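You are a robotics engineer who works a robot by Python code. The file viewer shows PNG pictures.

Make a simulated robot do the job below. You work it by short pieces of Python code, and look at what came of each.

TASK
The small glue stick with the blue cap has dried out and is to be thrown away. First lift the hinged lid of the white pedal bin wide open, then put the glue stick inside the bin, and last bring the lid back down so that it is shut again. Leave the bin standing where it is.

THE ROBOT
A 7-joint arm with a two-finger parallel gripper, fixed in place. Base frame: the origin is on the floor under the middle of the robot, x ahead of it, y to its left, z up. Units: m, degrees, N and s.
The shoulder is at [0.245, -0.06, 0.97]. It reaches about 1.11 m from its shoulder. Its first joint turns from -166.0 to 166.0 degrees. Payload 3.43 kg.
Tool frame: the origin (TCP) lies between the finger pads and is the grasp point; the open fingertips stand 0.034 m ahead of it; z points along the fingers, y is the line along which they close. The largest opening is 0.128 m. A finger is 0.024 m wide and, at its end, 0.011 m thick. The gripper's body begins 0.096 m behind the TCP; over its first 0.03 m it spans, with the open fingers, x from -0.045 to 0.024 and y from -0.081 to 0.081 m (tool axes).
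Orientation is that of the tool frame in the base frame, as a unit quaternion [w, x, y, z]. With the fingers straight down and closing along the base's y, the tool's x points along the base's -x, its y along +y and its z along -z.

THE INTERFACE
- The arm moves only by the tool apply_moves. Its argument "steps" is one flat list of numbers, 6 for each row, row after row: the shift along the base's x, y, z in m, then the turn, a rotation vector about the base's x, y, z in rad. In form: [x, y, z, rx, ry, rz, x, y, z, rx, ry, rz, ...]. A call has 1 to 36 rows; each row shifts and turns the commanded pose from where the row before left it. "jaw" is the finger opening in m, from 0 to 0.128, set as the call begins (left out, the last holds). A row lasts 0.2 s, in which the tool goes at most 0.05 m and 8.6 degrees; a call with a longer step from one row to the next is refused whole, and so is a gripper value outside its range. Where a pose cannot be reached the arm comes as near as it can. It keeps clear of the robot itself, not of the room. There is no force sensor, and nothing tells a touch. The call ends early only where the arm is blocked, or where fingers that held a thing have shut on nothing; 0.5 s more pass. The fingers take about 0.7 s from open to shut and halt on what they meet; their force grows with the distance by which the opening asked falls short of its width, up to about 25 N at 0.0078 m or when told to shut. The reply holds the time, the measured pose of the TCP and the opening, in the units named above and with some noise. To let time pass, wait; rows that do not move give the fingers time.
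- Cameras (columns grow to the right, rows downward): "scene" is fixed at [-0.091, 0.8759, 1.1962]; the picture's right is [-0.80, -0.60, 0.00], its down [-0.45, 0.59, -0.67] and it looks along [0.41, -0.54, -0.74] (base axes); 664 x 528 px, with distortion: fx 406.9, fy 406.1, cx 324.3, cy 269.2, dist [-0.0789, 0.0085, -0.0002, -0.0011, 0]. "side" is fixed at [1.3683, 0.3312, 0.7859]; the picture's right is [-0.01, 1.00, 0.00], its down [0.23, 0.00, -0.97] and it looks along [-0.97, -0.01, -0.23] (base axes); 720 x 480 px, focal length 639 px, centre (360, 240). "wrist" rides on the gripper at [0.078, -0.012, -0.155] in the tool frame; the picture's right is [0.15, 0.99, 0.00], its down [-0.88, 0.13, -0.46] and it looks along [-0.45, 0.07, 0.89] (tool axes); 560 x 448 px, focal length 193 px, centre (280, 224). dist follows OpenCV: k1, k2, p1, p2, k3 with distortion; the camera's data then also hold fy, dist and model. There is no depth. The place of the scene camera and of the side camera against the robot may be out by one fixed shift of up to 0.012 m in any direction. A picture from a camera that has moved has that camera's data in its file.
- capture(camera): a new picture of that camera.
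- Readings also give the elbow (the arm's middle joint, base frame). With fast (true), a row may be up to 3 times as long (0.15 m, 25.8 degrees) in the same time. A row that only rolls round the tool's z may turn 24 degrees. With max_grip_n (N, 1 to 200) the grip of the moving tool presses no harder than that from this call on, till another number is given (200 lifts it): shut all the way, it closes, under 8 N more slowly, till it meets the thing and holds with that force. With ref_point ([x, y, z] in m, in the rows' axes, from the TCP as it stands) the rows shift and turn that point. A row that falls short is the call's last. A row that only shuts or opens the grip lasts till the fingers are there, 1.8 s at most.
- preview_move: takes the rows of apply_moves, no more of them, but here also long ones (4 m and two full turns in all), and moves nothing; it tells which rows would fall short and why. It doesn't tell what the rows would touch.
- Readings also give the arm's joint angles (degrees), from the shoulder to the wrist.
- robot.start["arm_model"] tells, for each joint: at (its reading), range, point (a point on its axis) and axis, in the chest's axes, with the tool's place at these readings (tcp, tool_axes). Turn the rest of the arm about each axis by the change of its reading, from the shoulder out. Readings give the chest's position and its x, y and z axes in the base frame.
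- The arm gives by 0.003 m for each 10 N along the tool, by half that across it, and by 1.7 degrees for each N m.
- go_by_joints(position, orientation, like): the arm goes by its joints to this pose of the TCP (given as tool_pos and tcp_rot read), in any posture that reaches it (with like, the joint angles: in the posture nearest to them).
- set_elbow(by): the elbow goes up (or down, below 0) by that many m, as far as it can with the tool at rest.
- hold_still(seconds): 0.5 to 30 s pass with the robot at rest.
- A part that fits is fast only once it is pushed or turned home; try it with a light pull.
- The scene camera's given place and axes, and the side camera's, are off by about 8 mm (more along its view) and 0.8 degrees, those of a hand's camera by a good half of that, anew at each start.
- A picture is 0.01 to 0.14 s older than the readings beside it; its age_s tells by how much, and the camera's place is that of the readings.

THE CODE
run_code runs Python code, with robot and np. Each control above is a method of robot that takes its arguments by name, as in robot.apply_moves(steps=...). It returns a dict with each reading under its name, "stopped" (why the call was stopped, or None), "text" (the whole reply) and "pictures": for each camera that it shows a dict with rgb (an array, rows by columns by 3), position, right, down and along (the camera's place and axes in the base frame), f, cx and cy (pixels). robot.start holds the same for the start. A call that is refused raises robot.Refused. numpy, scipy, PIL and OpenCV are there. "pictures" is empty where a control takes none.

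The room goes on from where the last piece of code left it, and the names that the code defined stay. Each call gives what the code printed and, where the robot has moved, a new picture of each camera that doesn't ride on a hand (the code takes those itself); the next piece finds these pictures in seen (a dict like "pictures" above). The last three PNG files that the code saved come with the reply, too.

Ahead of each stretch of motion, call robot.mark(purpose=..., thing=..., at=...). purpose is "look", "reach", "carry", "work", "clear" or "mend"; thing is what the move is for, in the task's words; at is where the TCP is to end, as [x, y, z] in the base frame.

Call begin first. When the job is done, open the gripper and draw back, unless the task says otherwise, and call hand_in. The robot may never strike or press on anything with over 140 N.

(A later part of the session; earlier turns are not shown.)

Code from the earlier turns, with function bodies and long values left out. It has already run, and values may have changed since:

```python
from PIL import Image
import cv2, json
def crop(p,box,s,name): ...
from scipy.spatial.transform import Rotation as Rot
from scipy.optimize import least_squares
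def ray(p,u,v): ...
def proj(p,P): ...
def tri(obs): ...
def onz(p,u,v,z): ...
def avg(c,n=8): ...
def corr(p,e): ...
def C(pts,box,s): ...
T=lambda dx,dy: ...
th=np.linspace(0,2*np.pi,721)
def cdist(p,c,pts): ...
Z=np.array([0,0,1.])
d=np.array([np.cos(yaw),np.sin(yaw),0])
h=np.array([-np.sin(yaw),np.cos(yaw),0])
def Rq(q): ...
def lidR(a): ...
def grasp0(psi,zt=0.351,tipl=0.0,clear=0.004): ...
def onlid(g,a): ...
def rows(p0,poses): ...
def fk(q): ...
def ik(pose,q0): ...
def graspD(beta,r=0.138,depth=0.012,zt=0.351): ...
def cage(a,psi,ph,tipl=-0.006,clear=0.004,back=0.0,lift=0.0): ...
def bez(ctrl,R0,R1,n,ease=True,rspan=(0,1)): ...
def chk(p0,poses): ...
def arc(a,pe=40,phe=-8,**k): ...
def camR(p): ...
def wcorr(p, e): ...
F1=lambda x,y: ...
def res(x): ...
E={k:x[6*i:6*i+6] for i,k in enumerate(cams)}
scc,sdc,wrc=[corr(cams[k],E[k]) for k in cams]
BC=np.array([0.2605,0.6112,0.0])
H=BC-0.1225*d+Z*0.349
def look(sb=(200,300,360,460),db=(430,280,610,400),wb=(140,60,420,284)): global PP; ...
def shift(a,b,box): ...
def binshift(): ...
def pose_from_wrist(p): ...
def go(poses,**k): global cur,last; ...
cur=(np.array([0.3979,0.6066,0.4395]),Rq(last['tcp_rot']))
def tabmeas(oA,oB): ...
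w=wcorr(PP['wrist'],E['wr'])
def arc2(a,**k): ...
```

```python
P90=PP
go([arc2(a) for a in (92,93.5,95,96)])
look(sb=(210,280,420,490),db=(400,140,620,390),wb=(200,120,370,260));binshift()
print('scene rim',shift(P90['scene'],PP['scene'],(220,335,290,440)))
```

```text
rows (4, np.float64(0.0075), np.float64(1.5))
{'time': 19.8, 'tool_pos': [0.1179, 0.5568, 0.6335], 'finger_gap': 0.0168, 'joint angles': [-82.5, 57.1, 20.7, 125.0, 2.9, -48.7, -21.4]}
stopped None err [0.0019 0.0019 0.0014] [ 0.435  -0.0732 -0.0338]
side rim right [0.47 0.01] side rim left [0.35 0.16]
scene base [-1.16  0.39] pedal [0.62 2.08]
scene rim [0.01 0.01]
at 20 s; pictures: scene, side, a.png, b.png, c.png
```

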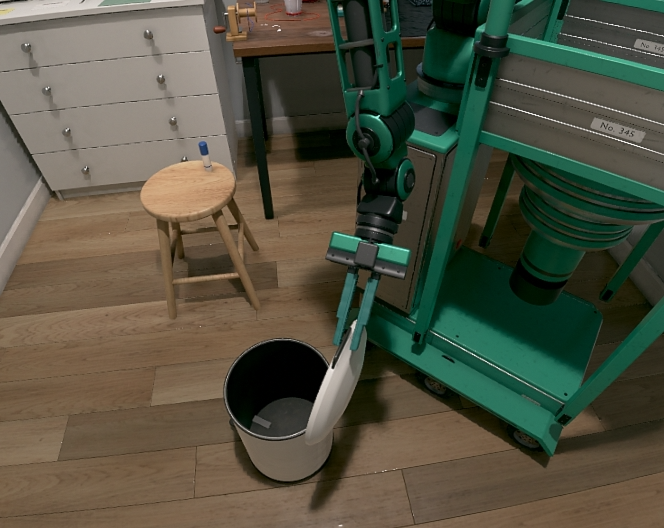

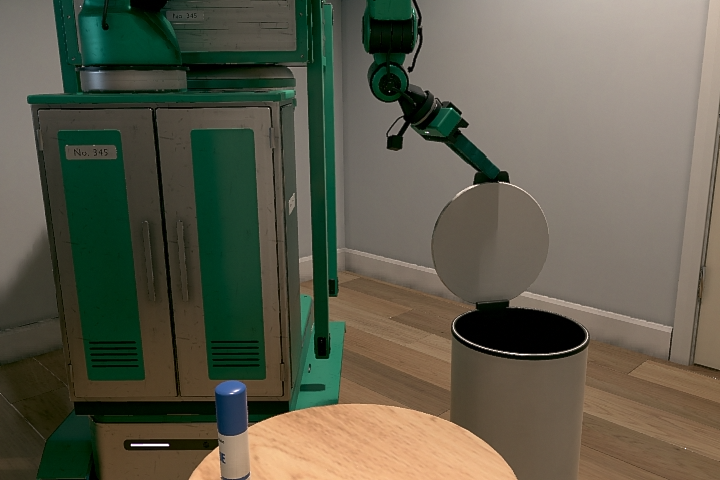

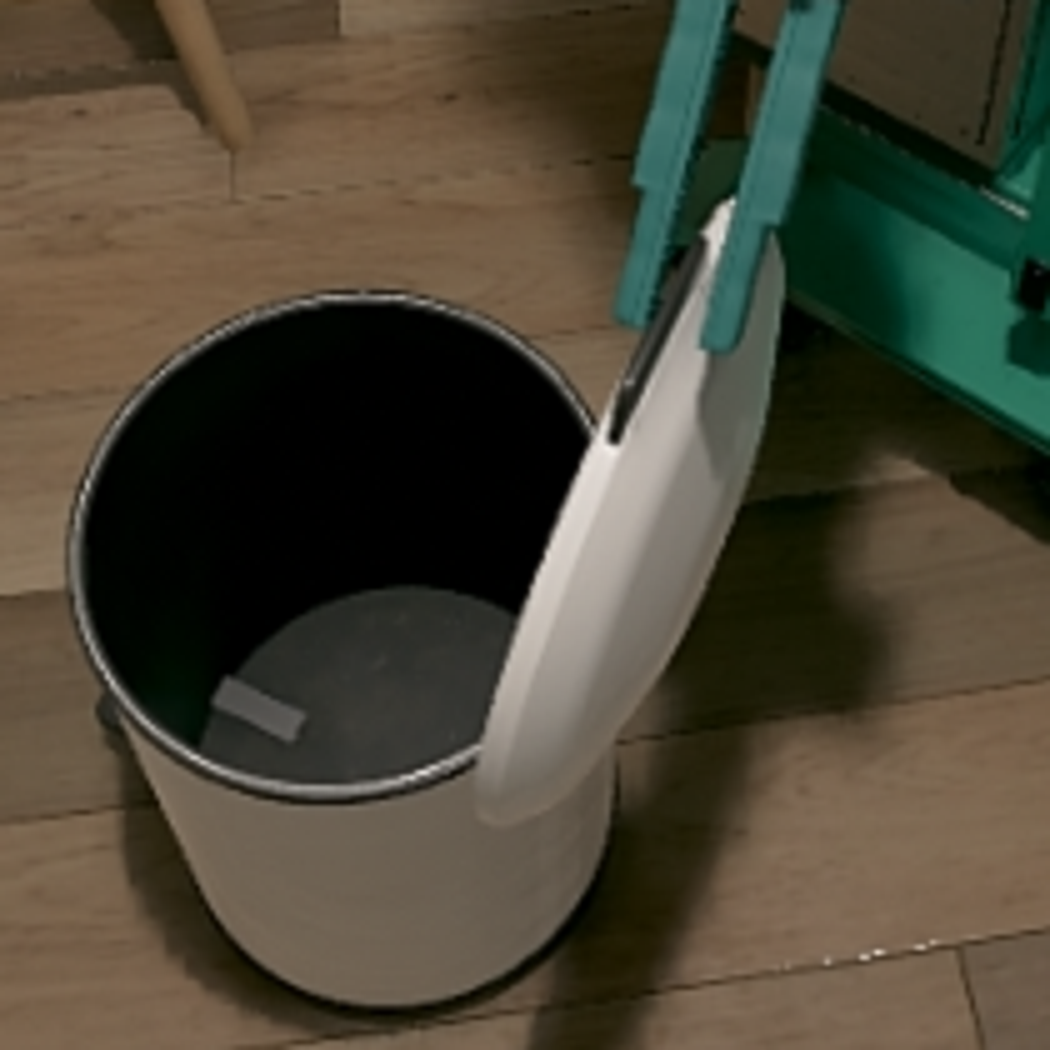

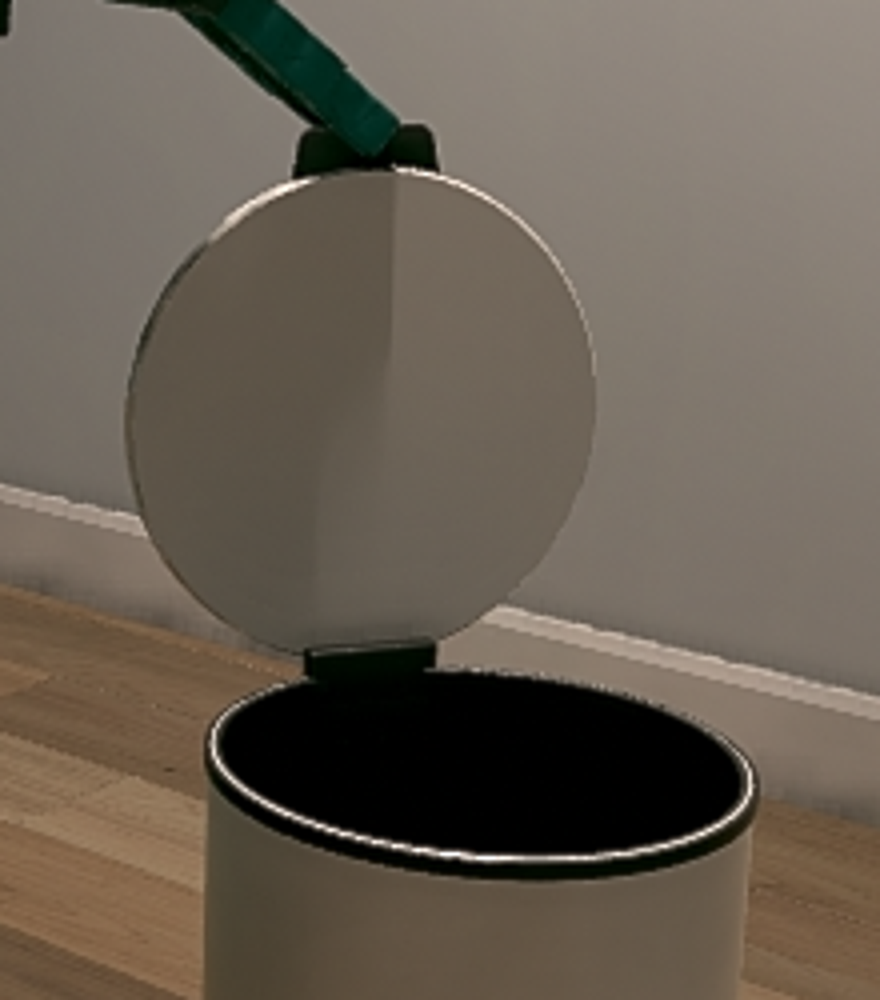

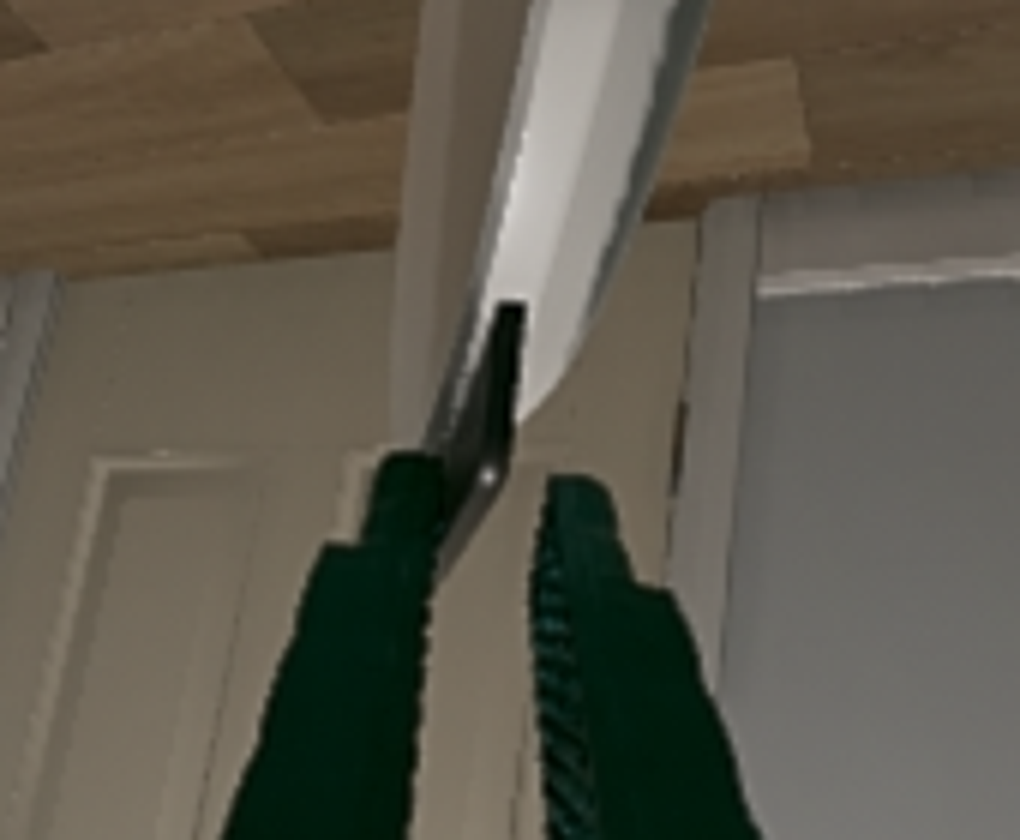

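```python
P96=PP
robot.mark(purpose='clear',thing='hinged lid of the white pedal bin',at=[float(v) for v in arc2(96,back=0.04)[0]])
go([cur],jaw=0.045)
look(sb=(210,280,420,490),db=(400,140,620,390),wb=(200,120,370,260))
print('lid shift',shift(P96['scene'],PP['scene'],(305,385,360,447)),'rim',shift(P90['scene'],PP['scene'],(220,335,290,440)))
print(pose_from_wrist(PP['wrist'])[0]-cur[0])
```

```text
rows (1, np.float64(0.0), np.float64(0.0))
{'time': 20.5, 'tool_pos': [0.1151, 0.5558, 0.6324], 'finger_gap': 0.0451, 'joint angles': [-82.5, 57.2, 20.9, 125.1, 2.7, -48.6, -21.2]}
stopped None err [-0.0009  0.0009  0.0003] [ 0.3384  0.313  -0.1288]
lid shift [-0.01 -0.05] rim [0.   0.01]
[0.0011 0.0021 0.0014]
at 21 s; pictures: scene, side, a.png, b.png, c.png
```

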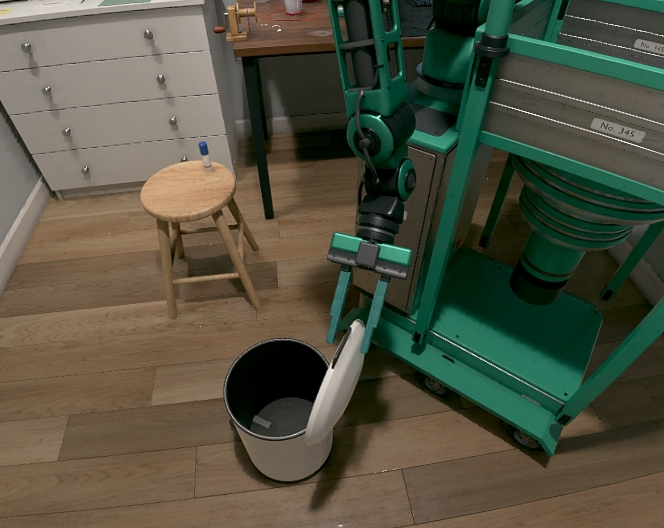

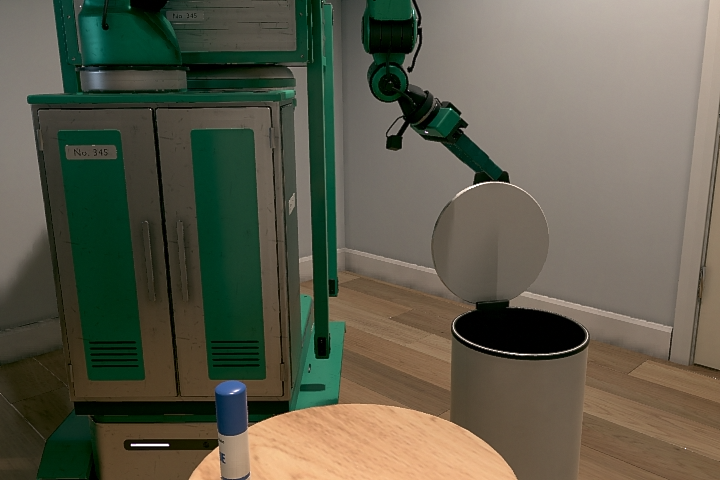

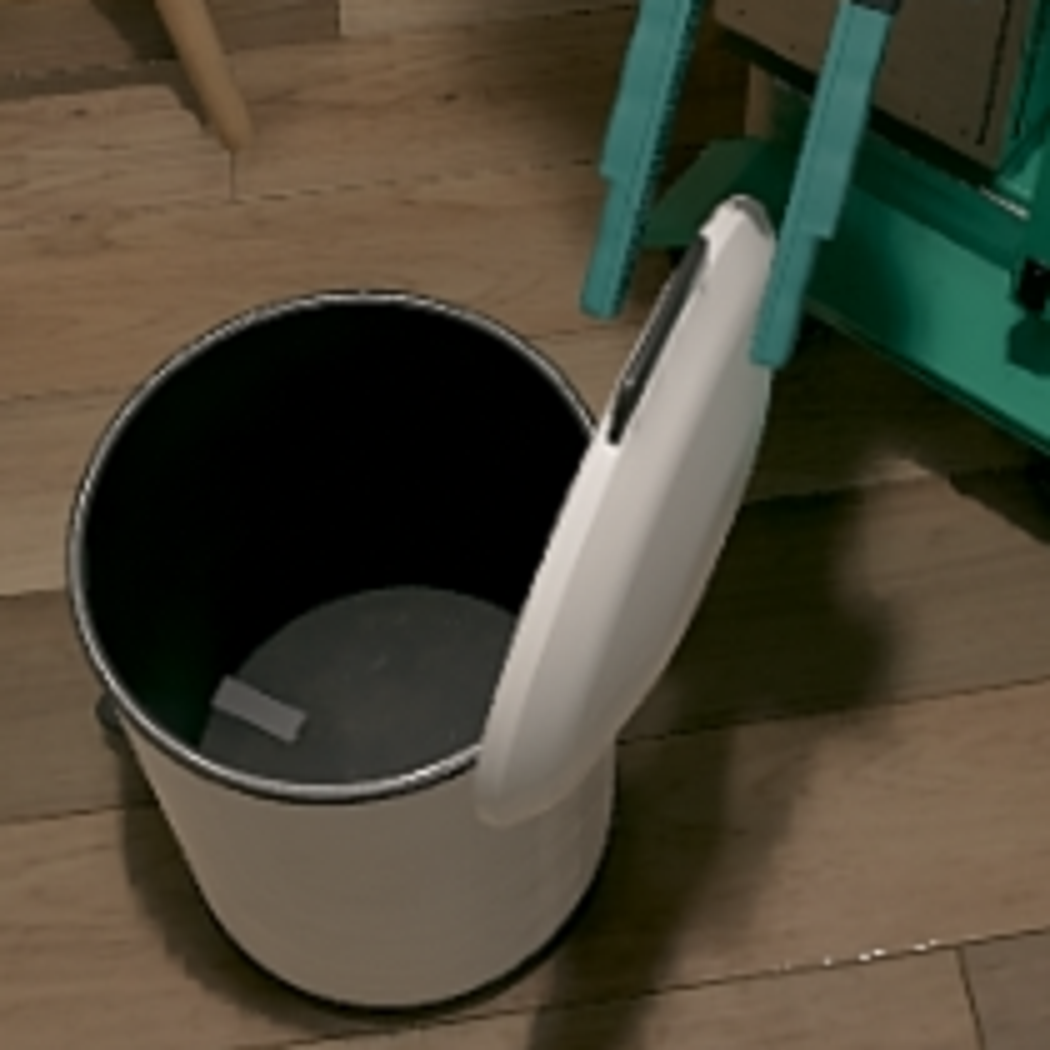

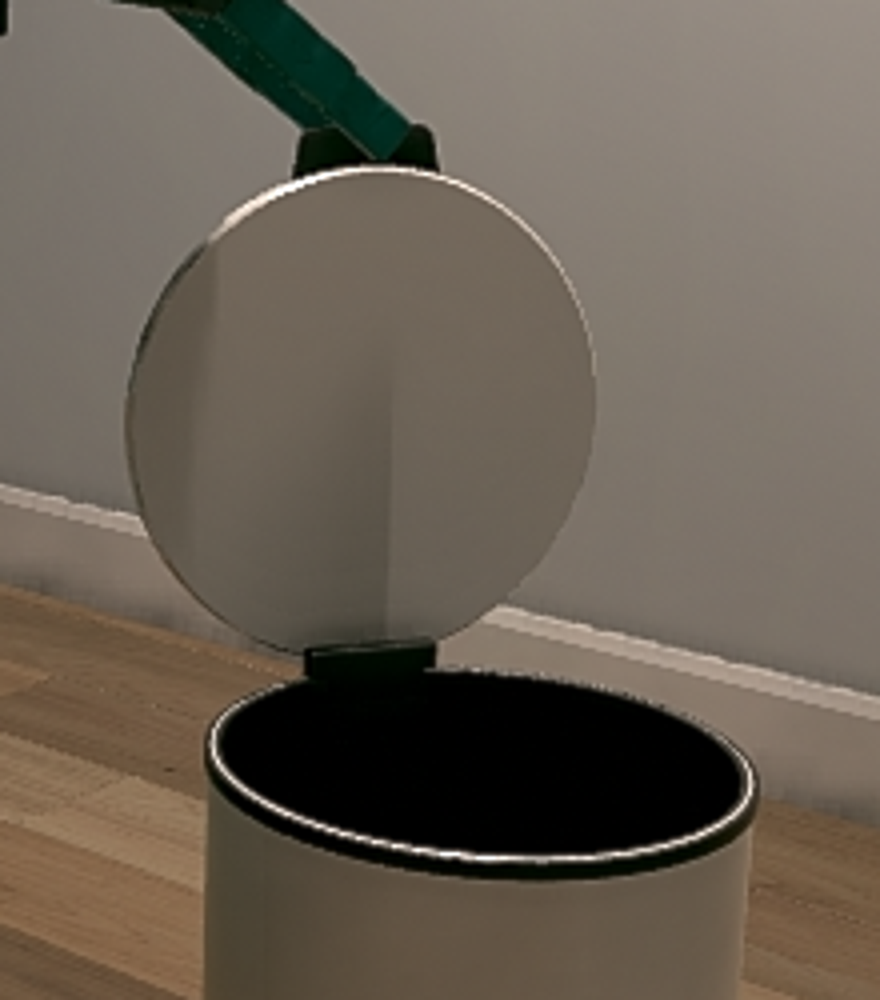

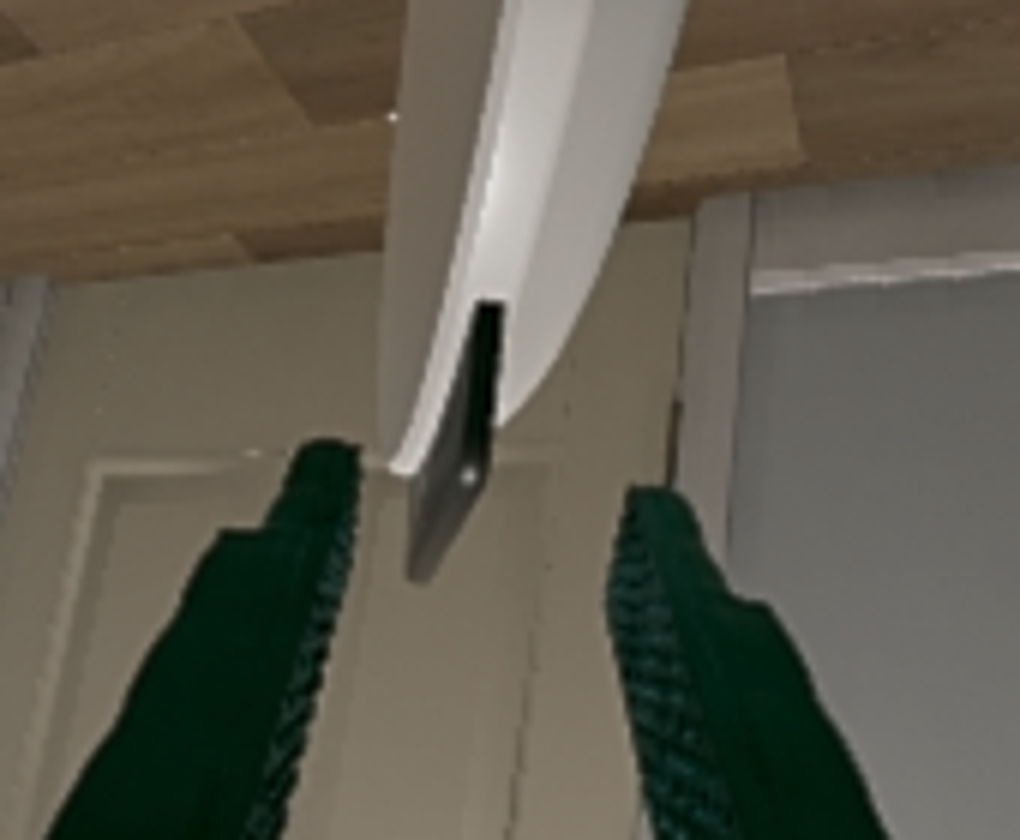

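```python
Popen=PP;lidpose=cur
rim=C([(84,560),(130,425),(230,335),(360,305),(480,330),(570,415),(110,670),(200,755),(330,786),(440,760)],(210,280),5)
s=least_squares(lambda c:cdist(scc,[c[0],c[1],0.348,c[2]],rim),[.26,.61,.115]);print('inner rim',s.x);Rin=s.x[2]
fl=C([(203,740),(245,660),(320,605),(410,586),(510,610)],(210,280),5)
s2=least_squares(lambda c:cdist(scc,[s.x[0],s.x[1],c[0],Rin],fl),[.03]);print('floor z',s2.x,s2.fun)
def downR(az):
    a=np.radians(az);xx=-np.array([np.cos(a),np.sin(a),0]);return Rot.from_matrix(np.stack([xx,np.cross(-Z,xx),-Z],1))
G=np.array([0.8922,0.2214,0.525]);RG=downR(28);preG=G+Z*0.085
path=bez([cur[0],cur[0]+[0,-0.015,0.08],cur[0]+[0.02,-0.04,0.10],[0.6,0.45,0.74],preG+Z*0.12,preG],cur[1],RG,27,rspan=(0.04,0.92))
print(chk(cur,path))
for P in path[:5]: print(P[0]-cur[0])
BI=np.array([BC[0]+0.003,BC[1]+0.008,0.21]);RB=downR(88)
print(robot.preview_move(steps=rows(cur,path+[(G,RG),(G+Z*.06,RG),(np.r_[BI[:2],0.5],RB),(BI+Z*.04,RB),(BI+Z*.02,RB),(BI,RB),(BI-Z*.02,RB)]))['text'])
```

```text
inner rim [0.2578 0.6154 0.1161]
floor z [0.0346] [-0.6246 -0.0468 -0.0775 -0.0482  0.6725]
(27, np.float64(0.0454), np.float64(5.2))
[ 0.0005 -0.0029  0.0141]
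[ 0.0046 -0.0079  0.0319]
[ 0.0177 -0.0154  0.0492]
[ 0.0399 -0.0241  0.062 ]
[ 0.0675 -0.0334  0.071 ]
would fall short: row 34 (row 34: the arm would meet the robot's body; short by 0.017 m and 0.0 degrees; no clear posture reaches the last pose from here; it does with the tool turned by [30.0, -1.0, 0.0] degrees about the base axes)
at 21 s; pictures: scene, side
```

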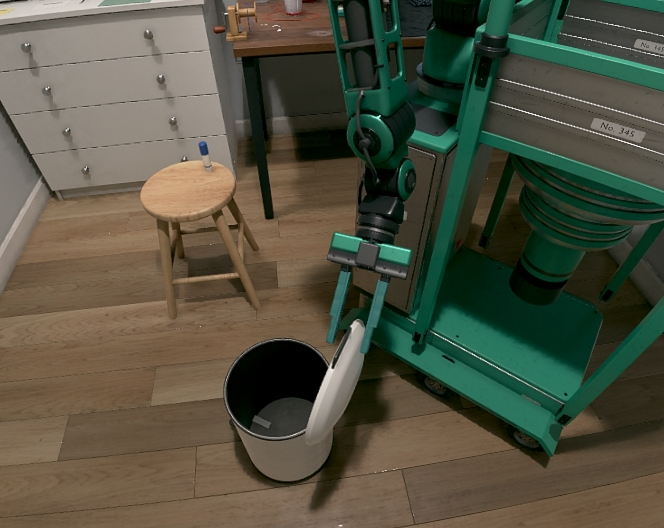

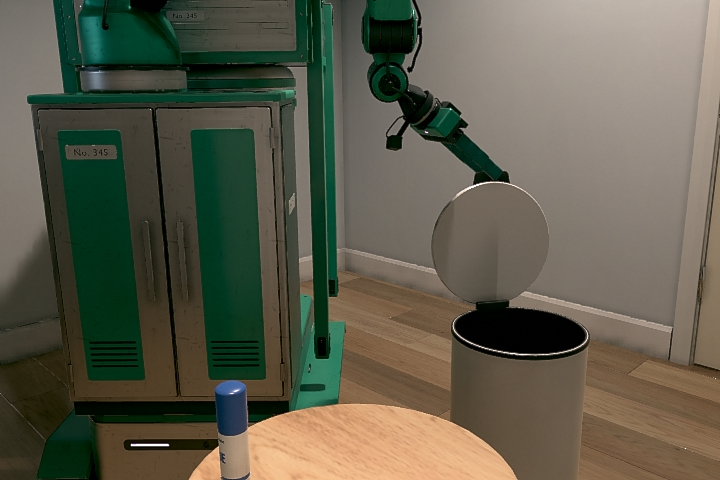

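```python
robot.mark(purpose='reach',thing='small glue stick with the blue cap',at=[float(v) for v in G])
go(path,jaw=0.06)
look(sb=(150,90,260,200),db=(130,280,330,480),wb=(200,120,370,260))
w=wcorr(PP['wrist'],E['wr'])
print('expected top',(proj(w,[G[0],G[1],0.5455])-[200,120])*6,'base',(proj(w,[G[0],G[1],0.4465])-[200,120])*6)
print(pose_from_wrist(PP['wrist'])[0]-cur[0])
print('lid shift',shift(Popen['scene'],PP['scene'],(305,385,360,447)))
```

```text
rows (27, np.float64(0.0454), np.float64(5.2))
{'time': 27.1, 'tool_pos': [0.8901, 0.2214, 0.6113], 'finger_gap': 0.0603, 'joint angles': [-26.6, 59.2, -5.3, 83.0, -5.2, 36.9, -0.9]}
stopped None err [-0.0021  0.      0.0013] [ 0.0277 -0.1112  0.1281]
expected top [[484.2043 472.9407]] base [[484.091 353.946]]
[-0.0015 -0.0007  0.0007]
lid shift [-0.1  0.3]
at 27 s; pictures: scene, side, a.png, b.png, c.png
```

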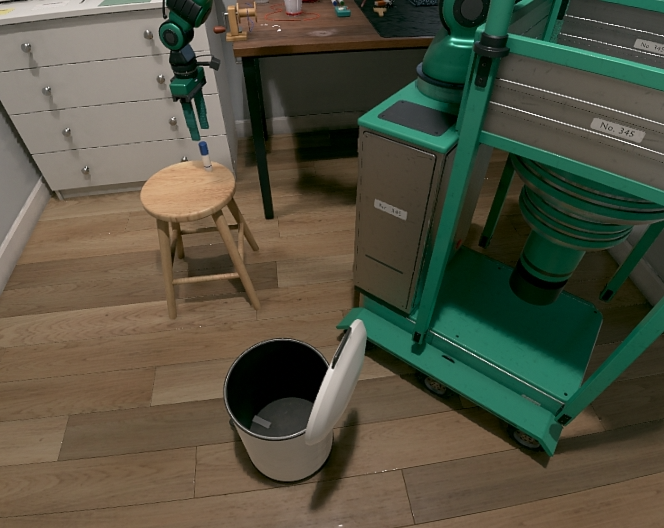

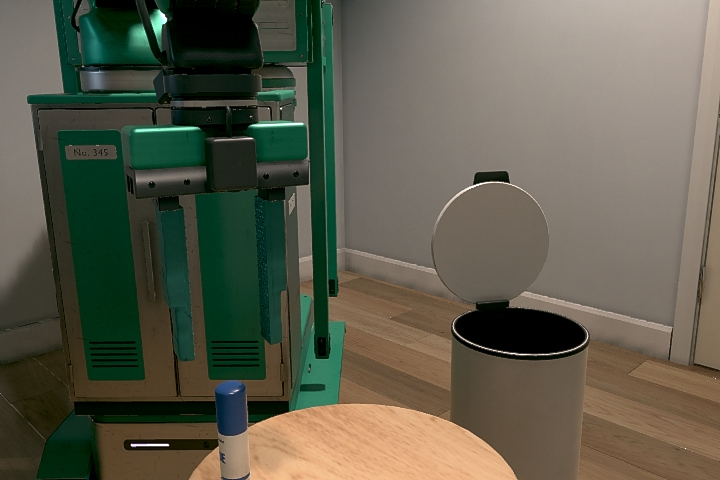

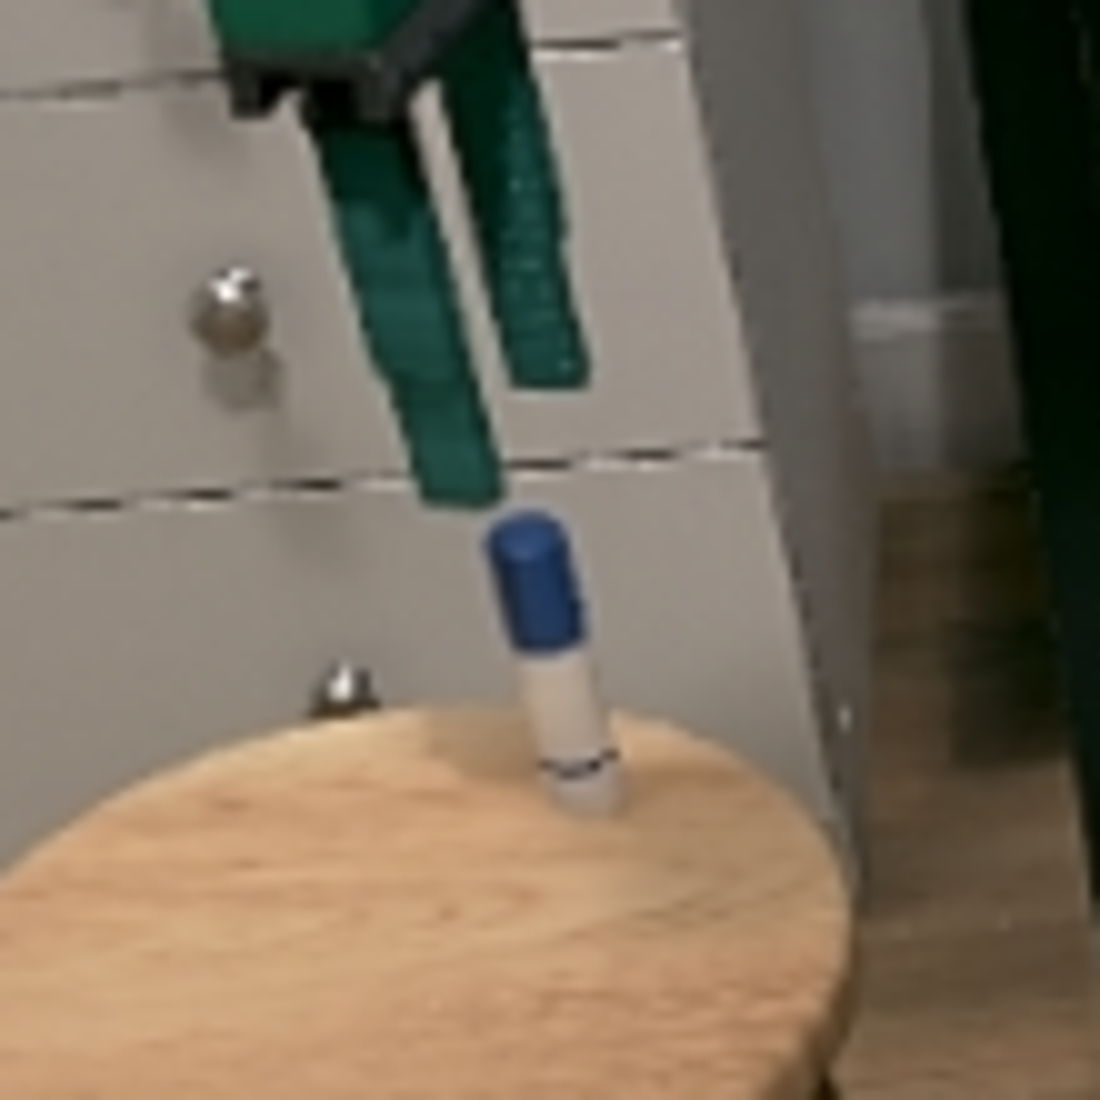

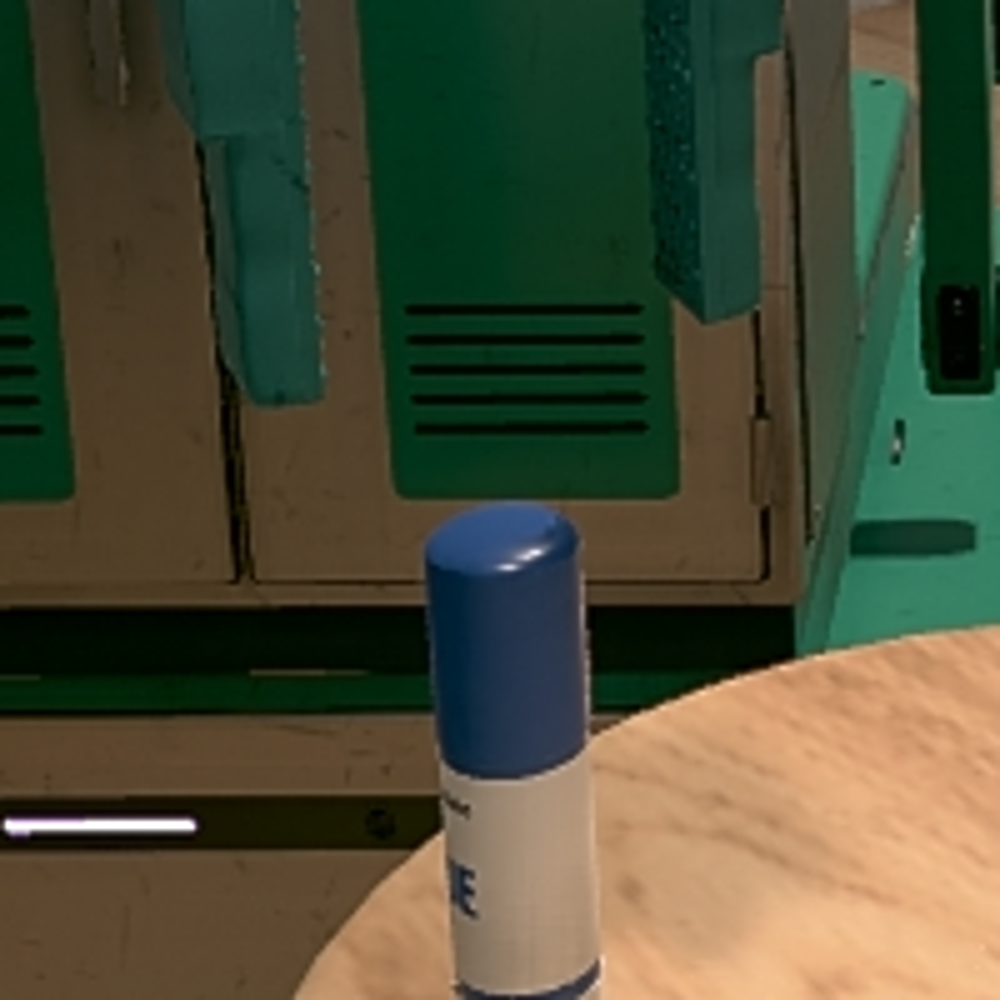

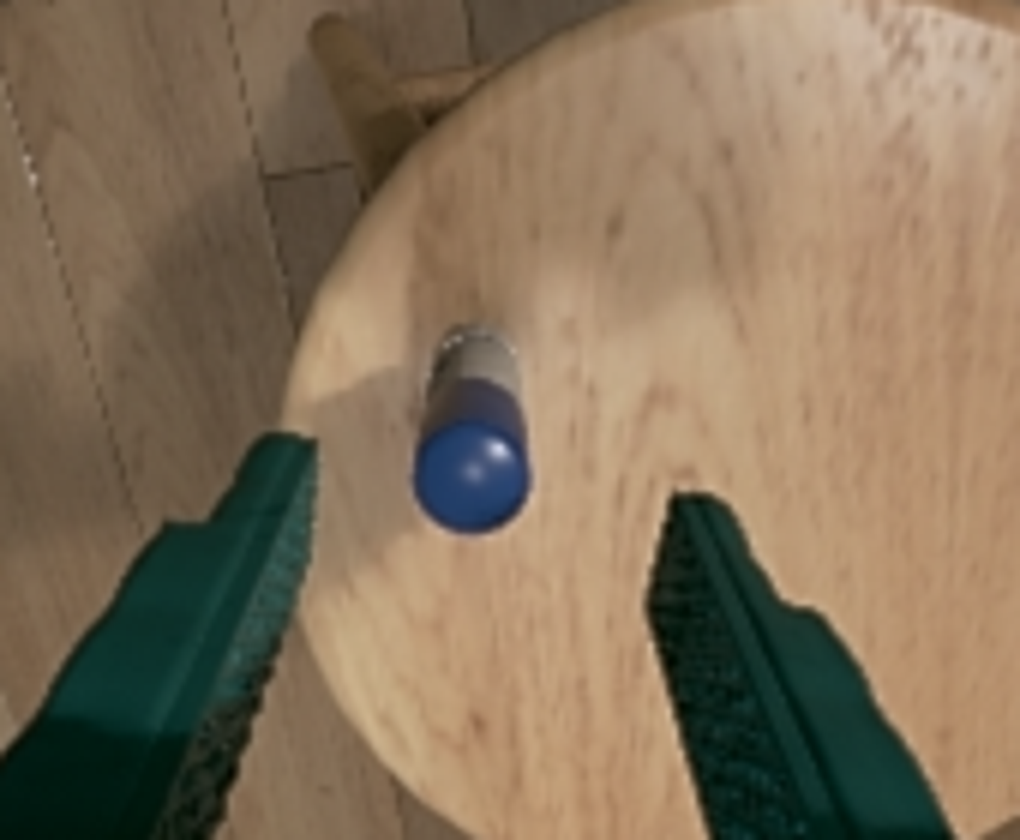

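```python
X,e=tri([(w,*C((472,478),(200,120),6)),(sdc,*C((503,538),(130,280),5)),(scc,*C((525,534),(150,90),10))]);print(X,e,onz(w,*C((472,478),(200,120),6),X[2]))
G=np.array([X[0]+0.001,X[1]-0.0005,0.525])
go(bez([cur[0],G],RG,RG,5))
go([cur],jaw=0.0)
look(sb=(150,90,260,200),db=(130,280,330,480),wb=(200,120,370,260))
```

```text
[0.8939 0.221  0.5445] [0.0012, 0.0011, 0.0012] [0.8948 0.2203 0.5445]
rows (5, np.float64(0.0223), np.float64(0.0))
{'time': 28.6, 'tool_pos': [0.8947, 0.22, 0.527], 'finger_gap': 0.0603, 'joint angles': [-26.0, 68.0, -4.8, 78.3, -4.9, 32.8, -1.1]}
stopped None err [-0.0002 -0.0005  0.002 ] [ 0.0277 -0.1112  0.1281]
rows (1, np.float64(0.0), np.float64(0.0))
{'time': 29.7, 'tool_pos': [0.8951, 0.2203, 0.5274], 'finger_gap': 0.0235, 'joint angles': [-26.0, 68.1, -4.8, 78.1, -4.9, 33.1, -1.1]}
stopped None err [ 0.0002 -0.0002  0.0024] [0.     0.     0.1281]
at 30 s; pictures: scene, side, a.png, b.png, c.png
```

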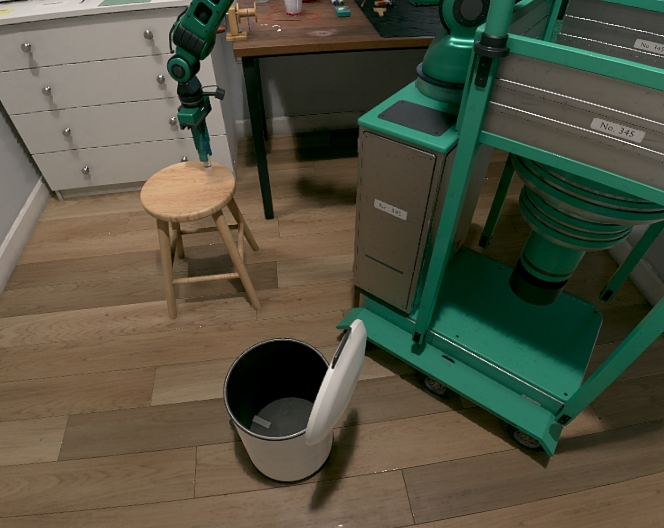

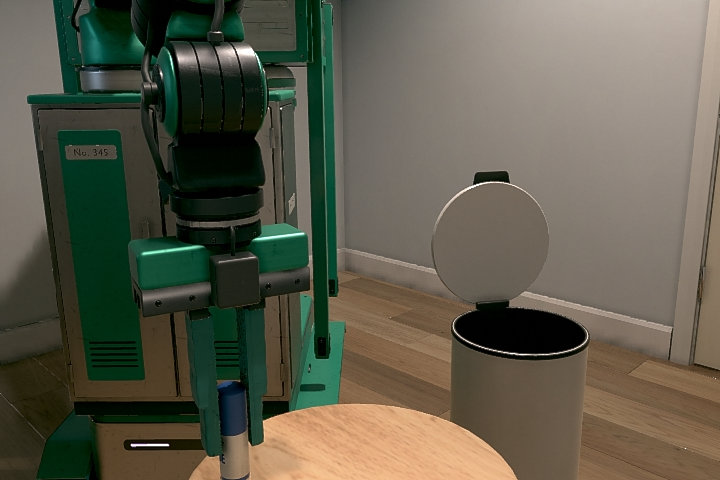

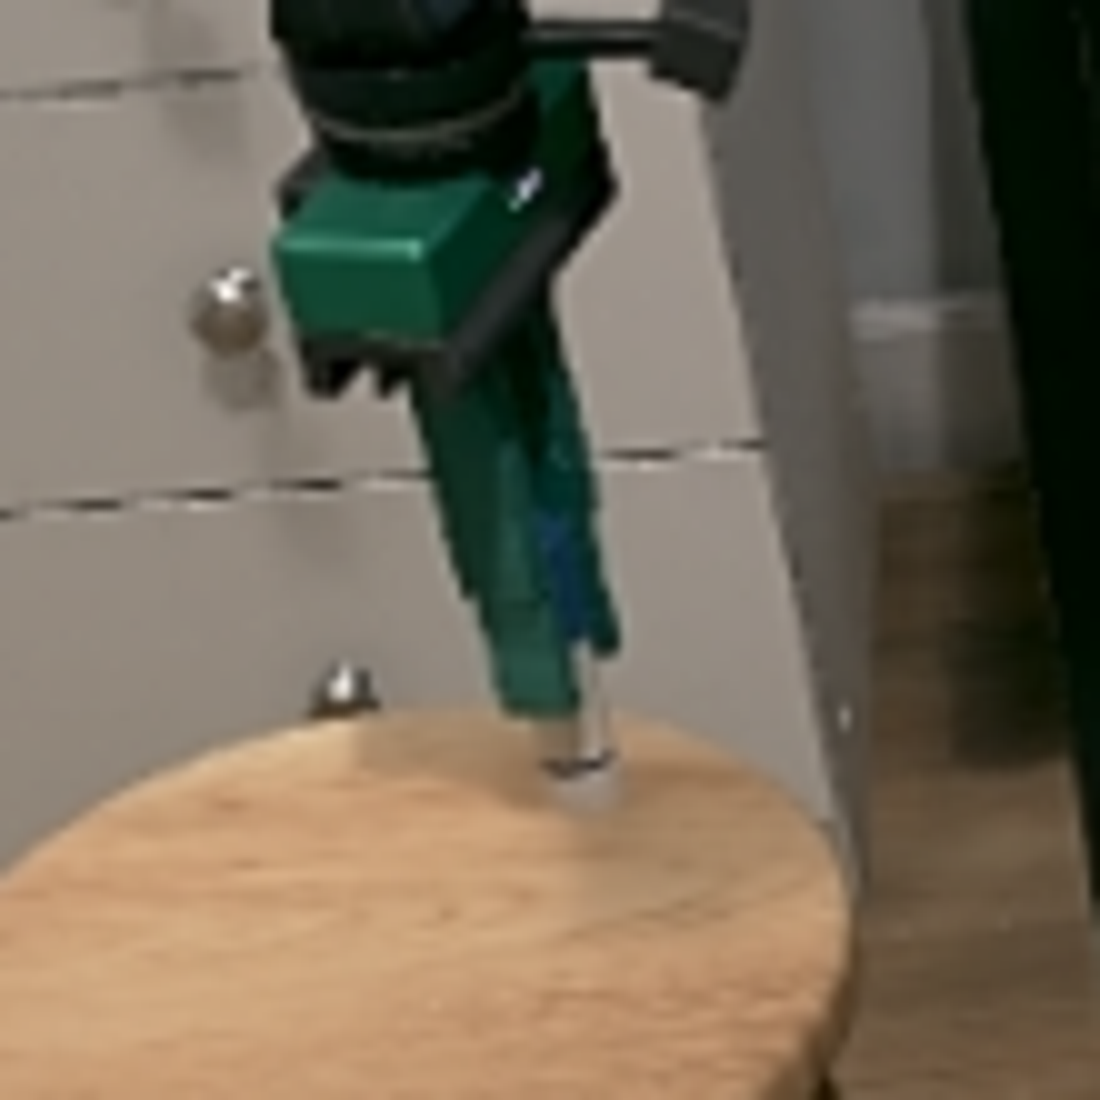

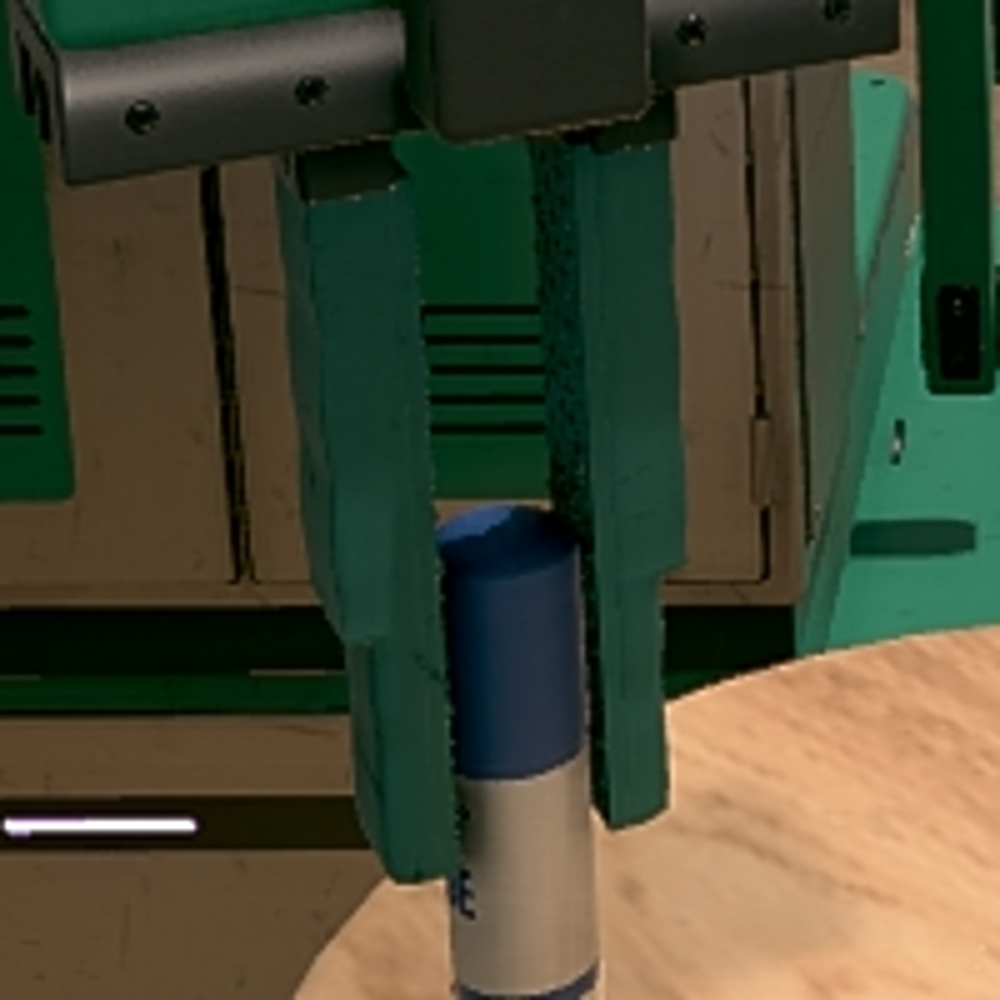

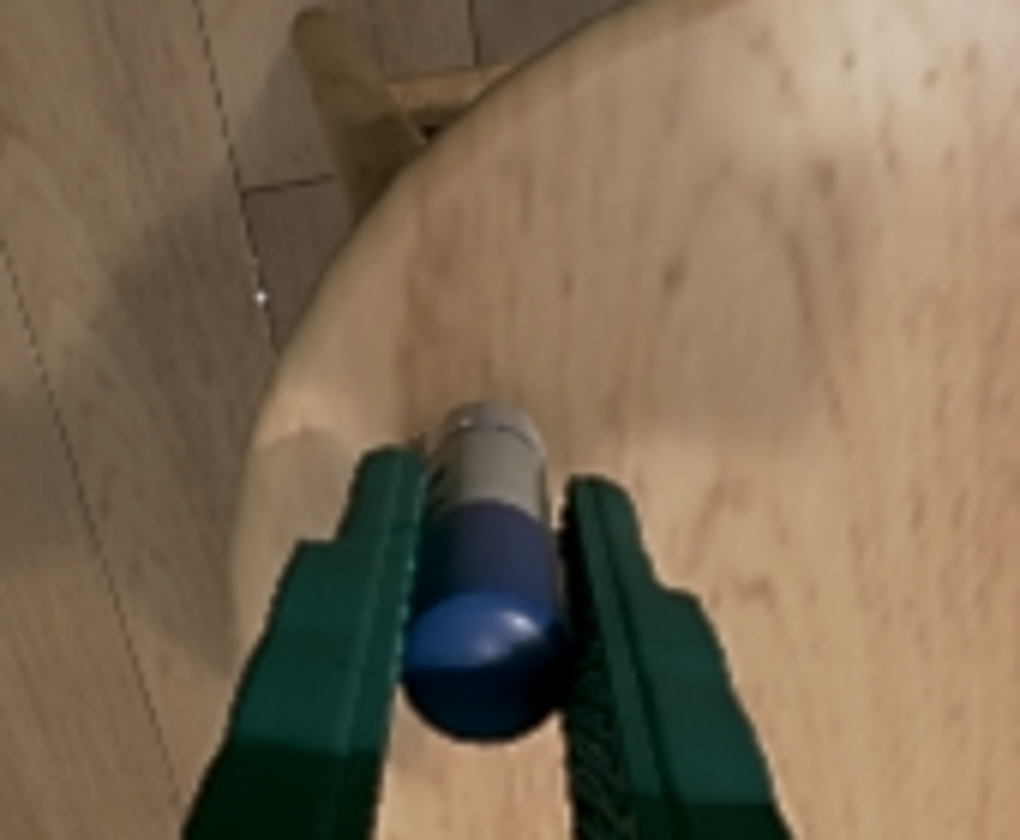

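```python
BI=np.array([0.264,0.618,0.222]);RB=downR(85);over=np.r_[BI[:2],0.43]
path=bez([cur[0],cur[0]+[0,0,0.09],[0.72,0.38,0.62],[0.42,0.60,0.57],over+Z*0.11,over],RG,RB,28,rspan=(0.04,0.92))
down=bez([over,BI],RB,RB,8)
t=robot.preview_move(steps=rows(cur,path+down))['text'];print(t,chk(cur,path))
print(np.array([p[0] for p in path])[[0,1,2,3,20,21,22,23,24,25,26]])
if t.startswith('every'):
    robot.mark(purpose='carry',thing='small glue stick with the blue cap',at=[float(v) for v in BI])
    go(path)
    look(sb=(190,260,420,490),db=(400,140,640,400),wb=(110,40,450,310))
    w=wcorr(PP['wrist'],E['wr']);im=cv2.resize(PP['wrist']['rgb'],None,fx=2,fy=2,interpolation=cv2.INTER_CUBIC)
    for u in proj(w,np.stack([BC[0]+.116*np.cos(th[::15]),BC[1]+.001+.116*np.sin(th[::15]),.348+0*th[::15]],1)): cv2.circle(im,(int(u[0]*2),int(u[1]*2)),2,(255,0,0),-1)
    Image.fromarray(im).save('c.png')
```

```text
every row is in reach (28, np.float64(0.0395), np.float64(3.1))
[[0.8935 0.2218 0.5373]
 [0.8873 0.2273 0.5513]
 [0.8757 0.2374 0.5638]
 [0.8597 0.251  0.5736]
 [0.3631 0.5825 0.5332]
 [0.3366 0.5942 0.5215]
 [0.3128 0.6036 0.5082]
 [0.2928 0.6106 0.4929]
 [0.2779 0.615  0.4758]
 [0.2688 0.6171 0.4583]
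 [0.2649 0.6179 0.4424]]
rows (28, np.float64(0.0395), np.float64(3.1))
{'time': 36.5, 'tool_pos': [0.2637, 0.6185, 0.4317], 'finger_gap': 0.0235, 'joint angles': [-84.9, 78.3, 9.2, 74.4, 11.0, 26.7, -3.2]}
stopped None err [-0.0003  0.0005  0.0017] [ 0.3238 -0.0141  0.0561]
at 36 s; pictures: scene, side, a.png, b.png, c.png
```

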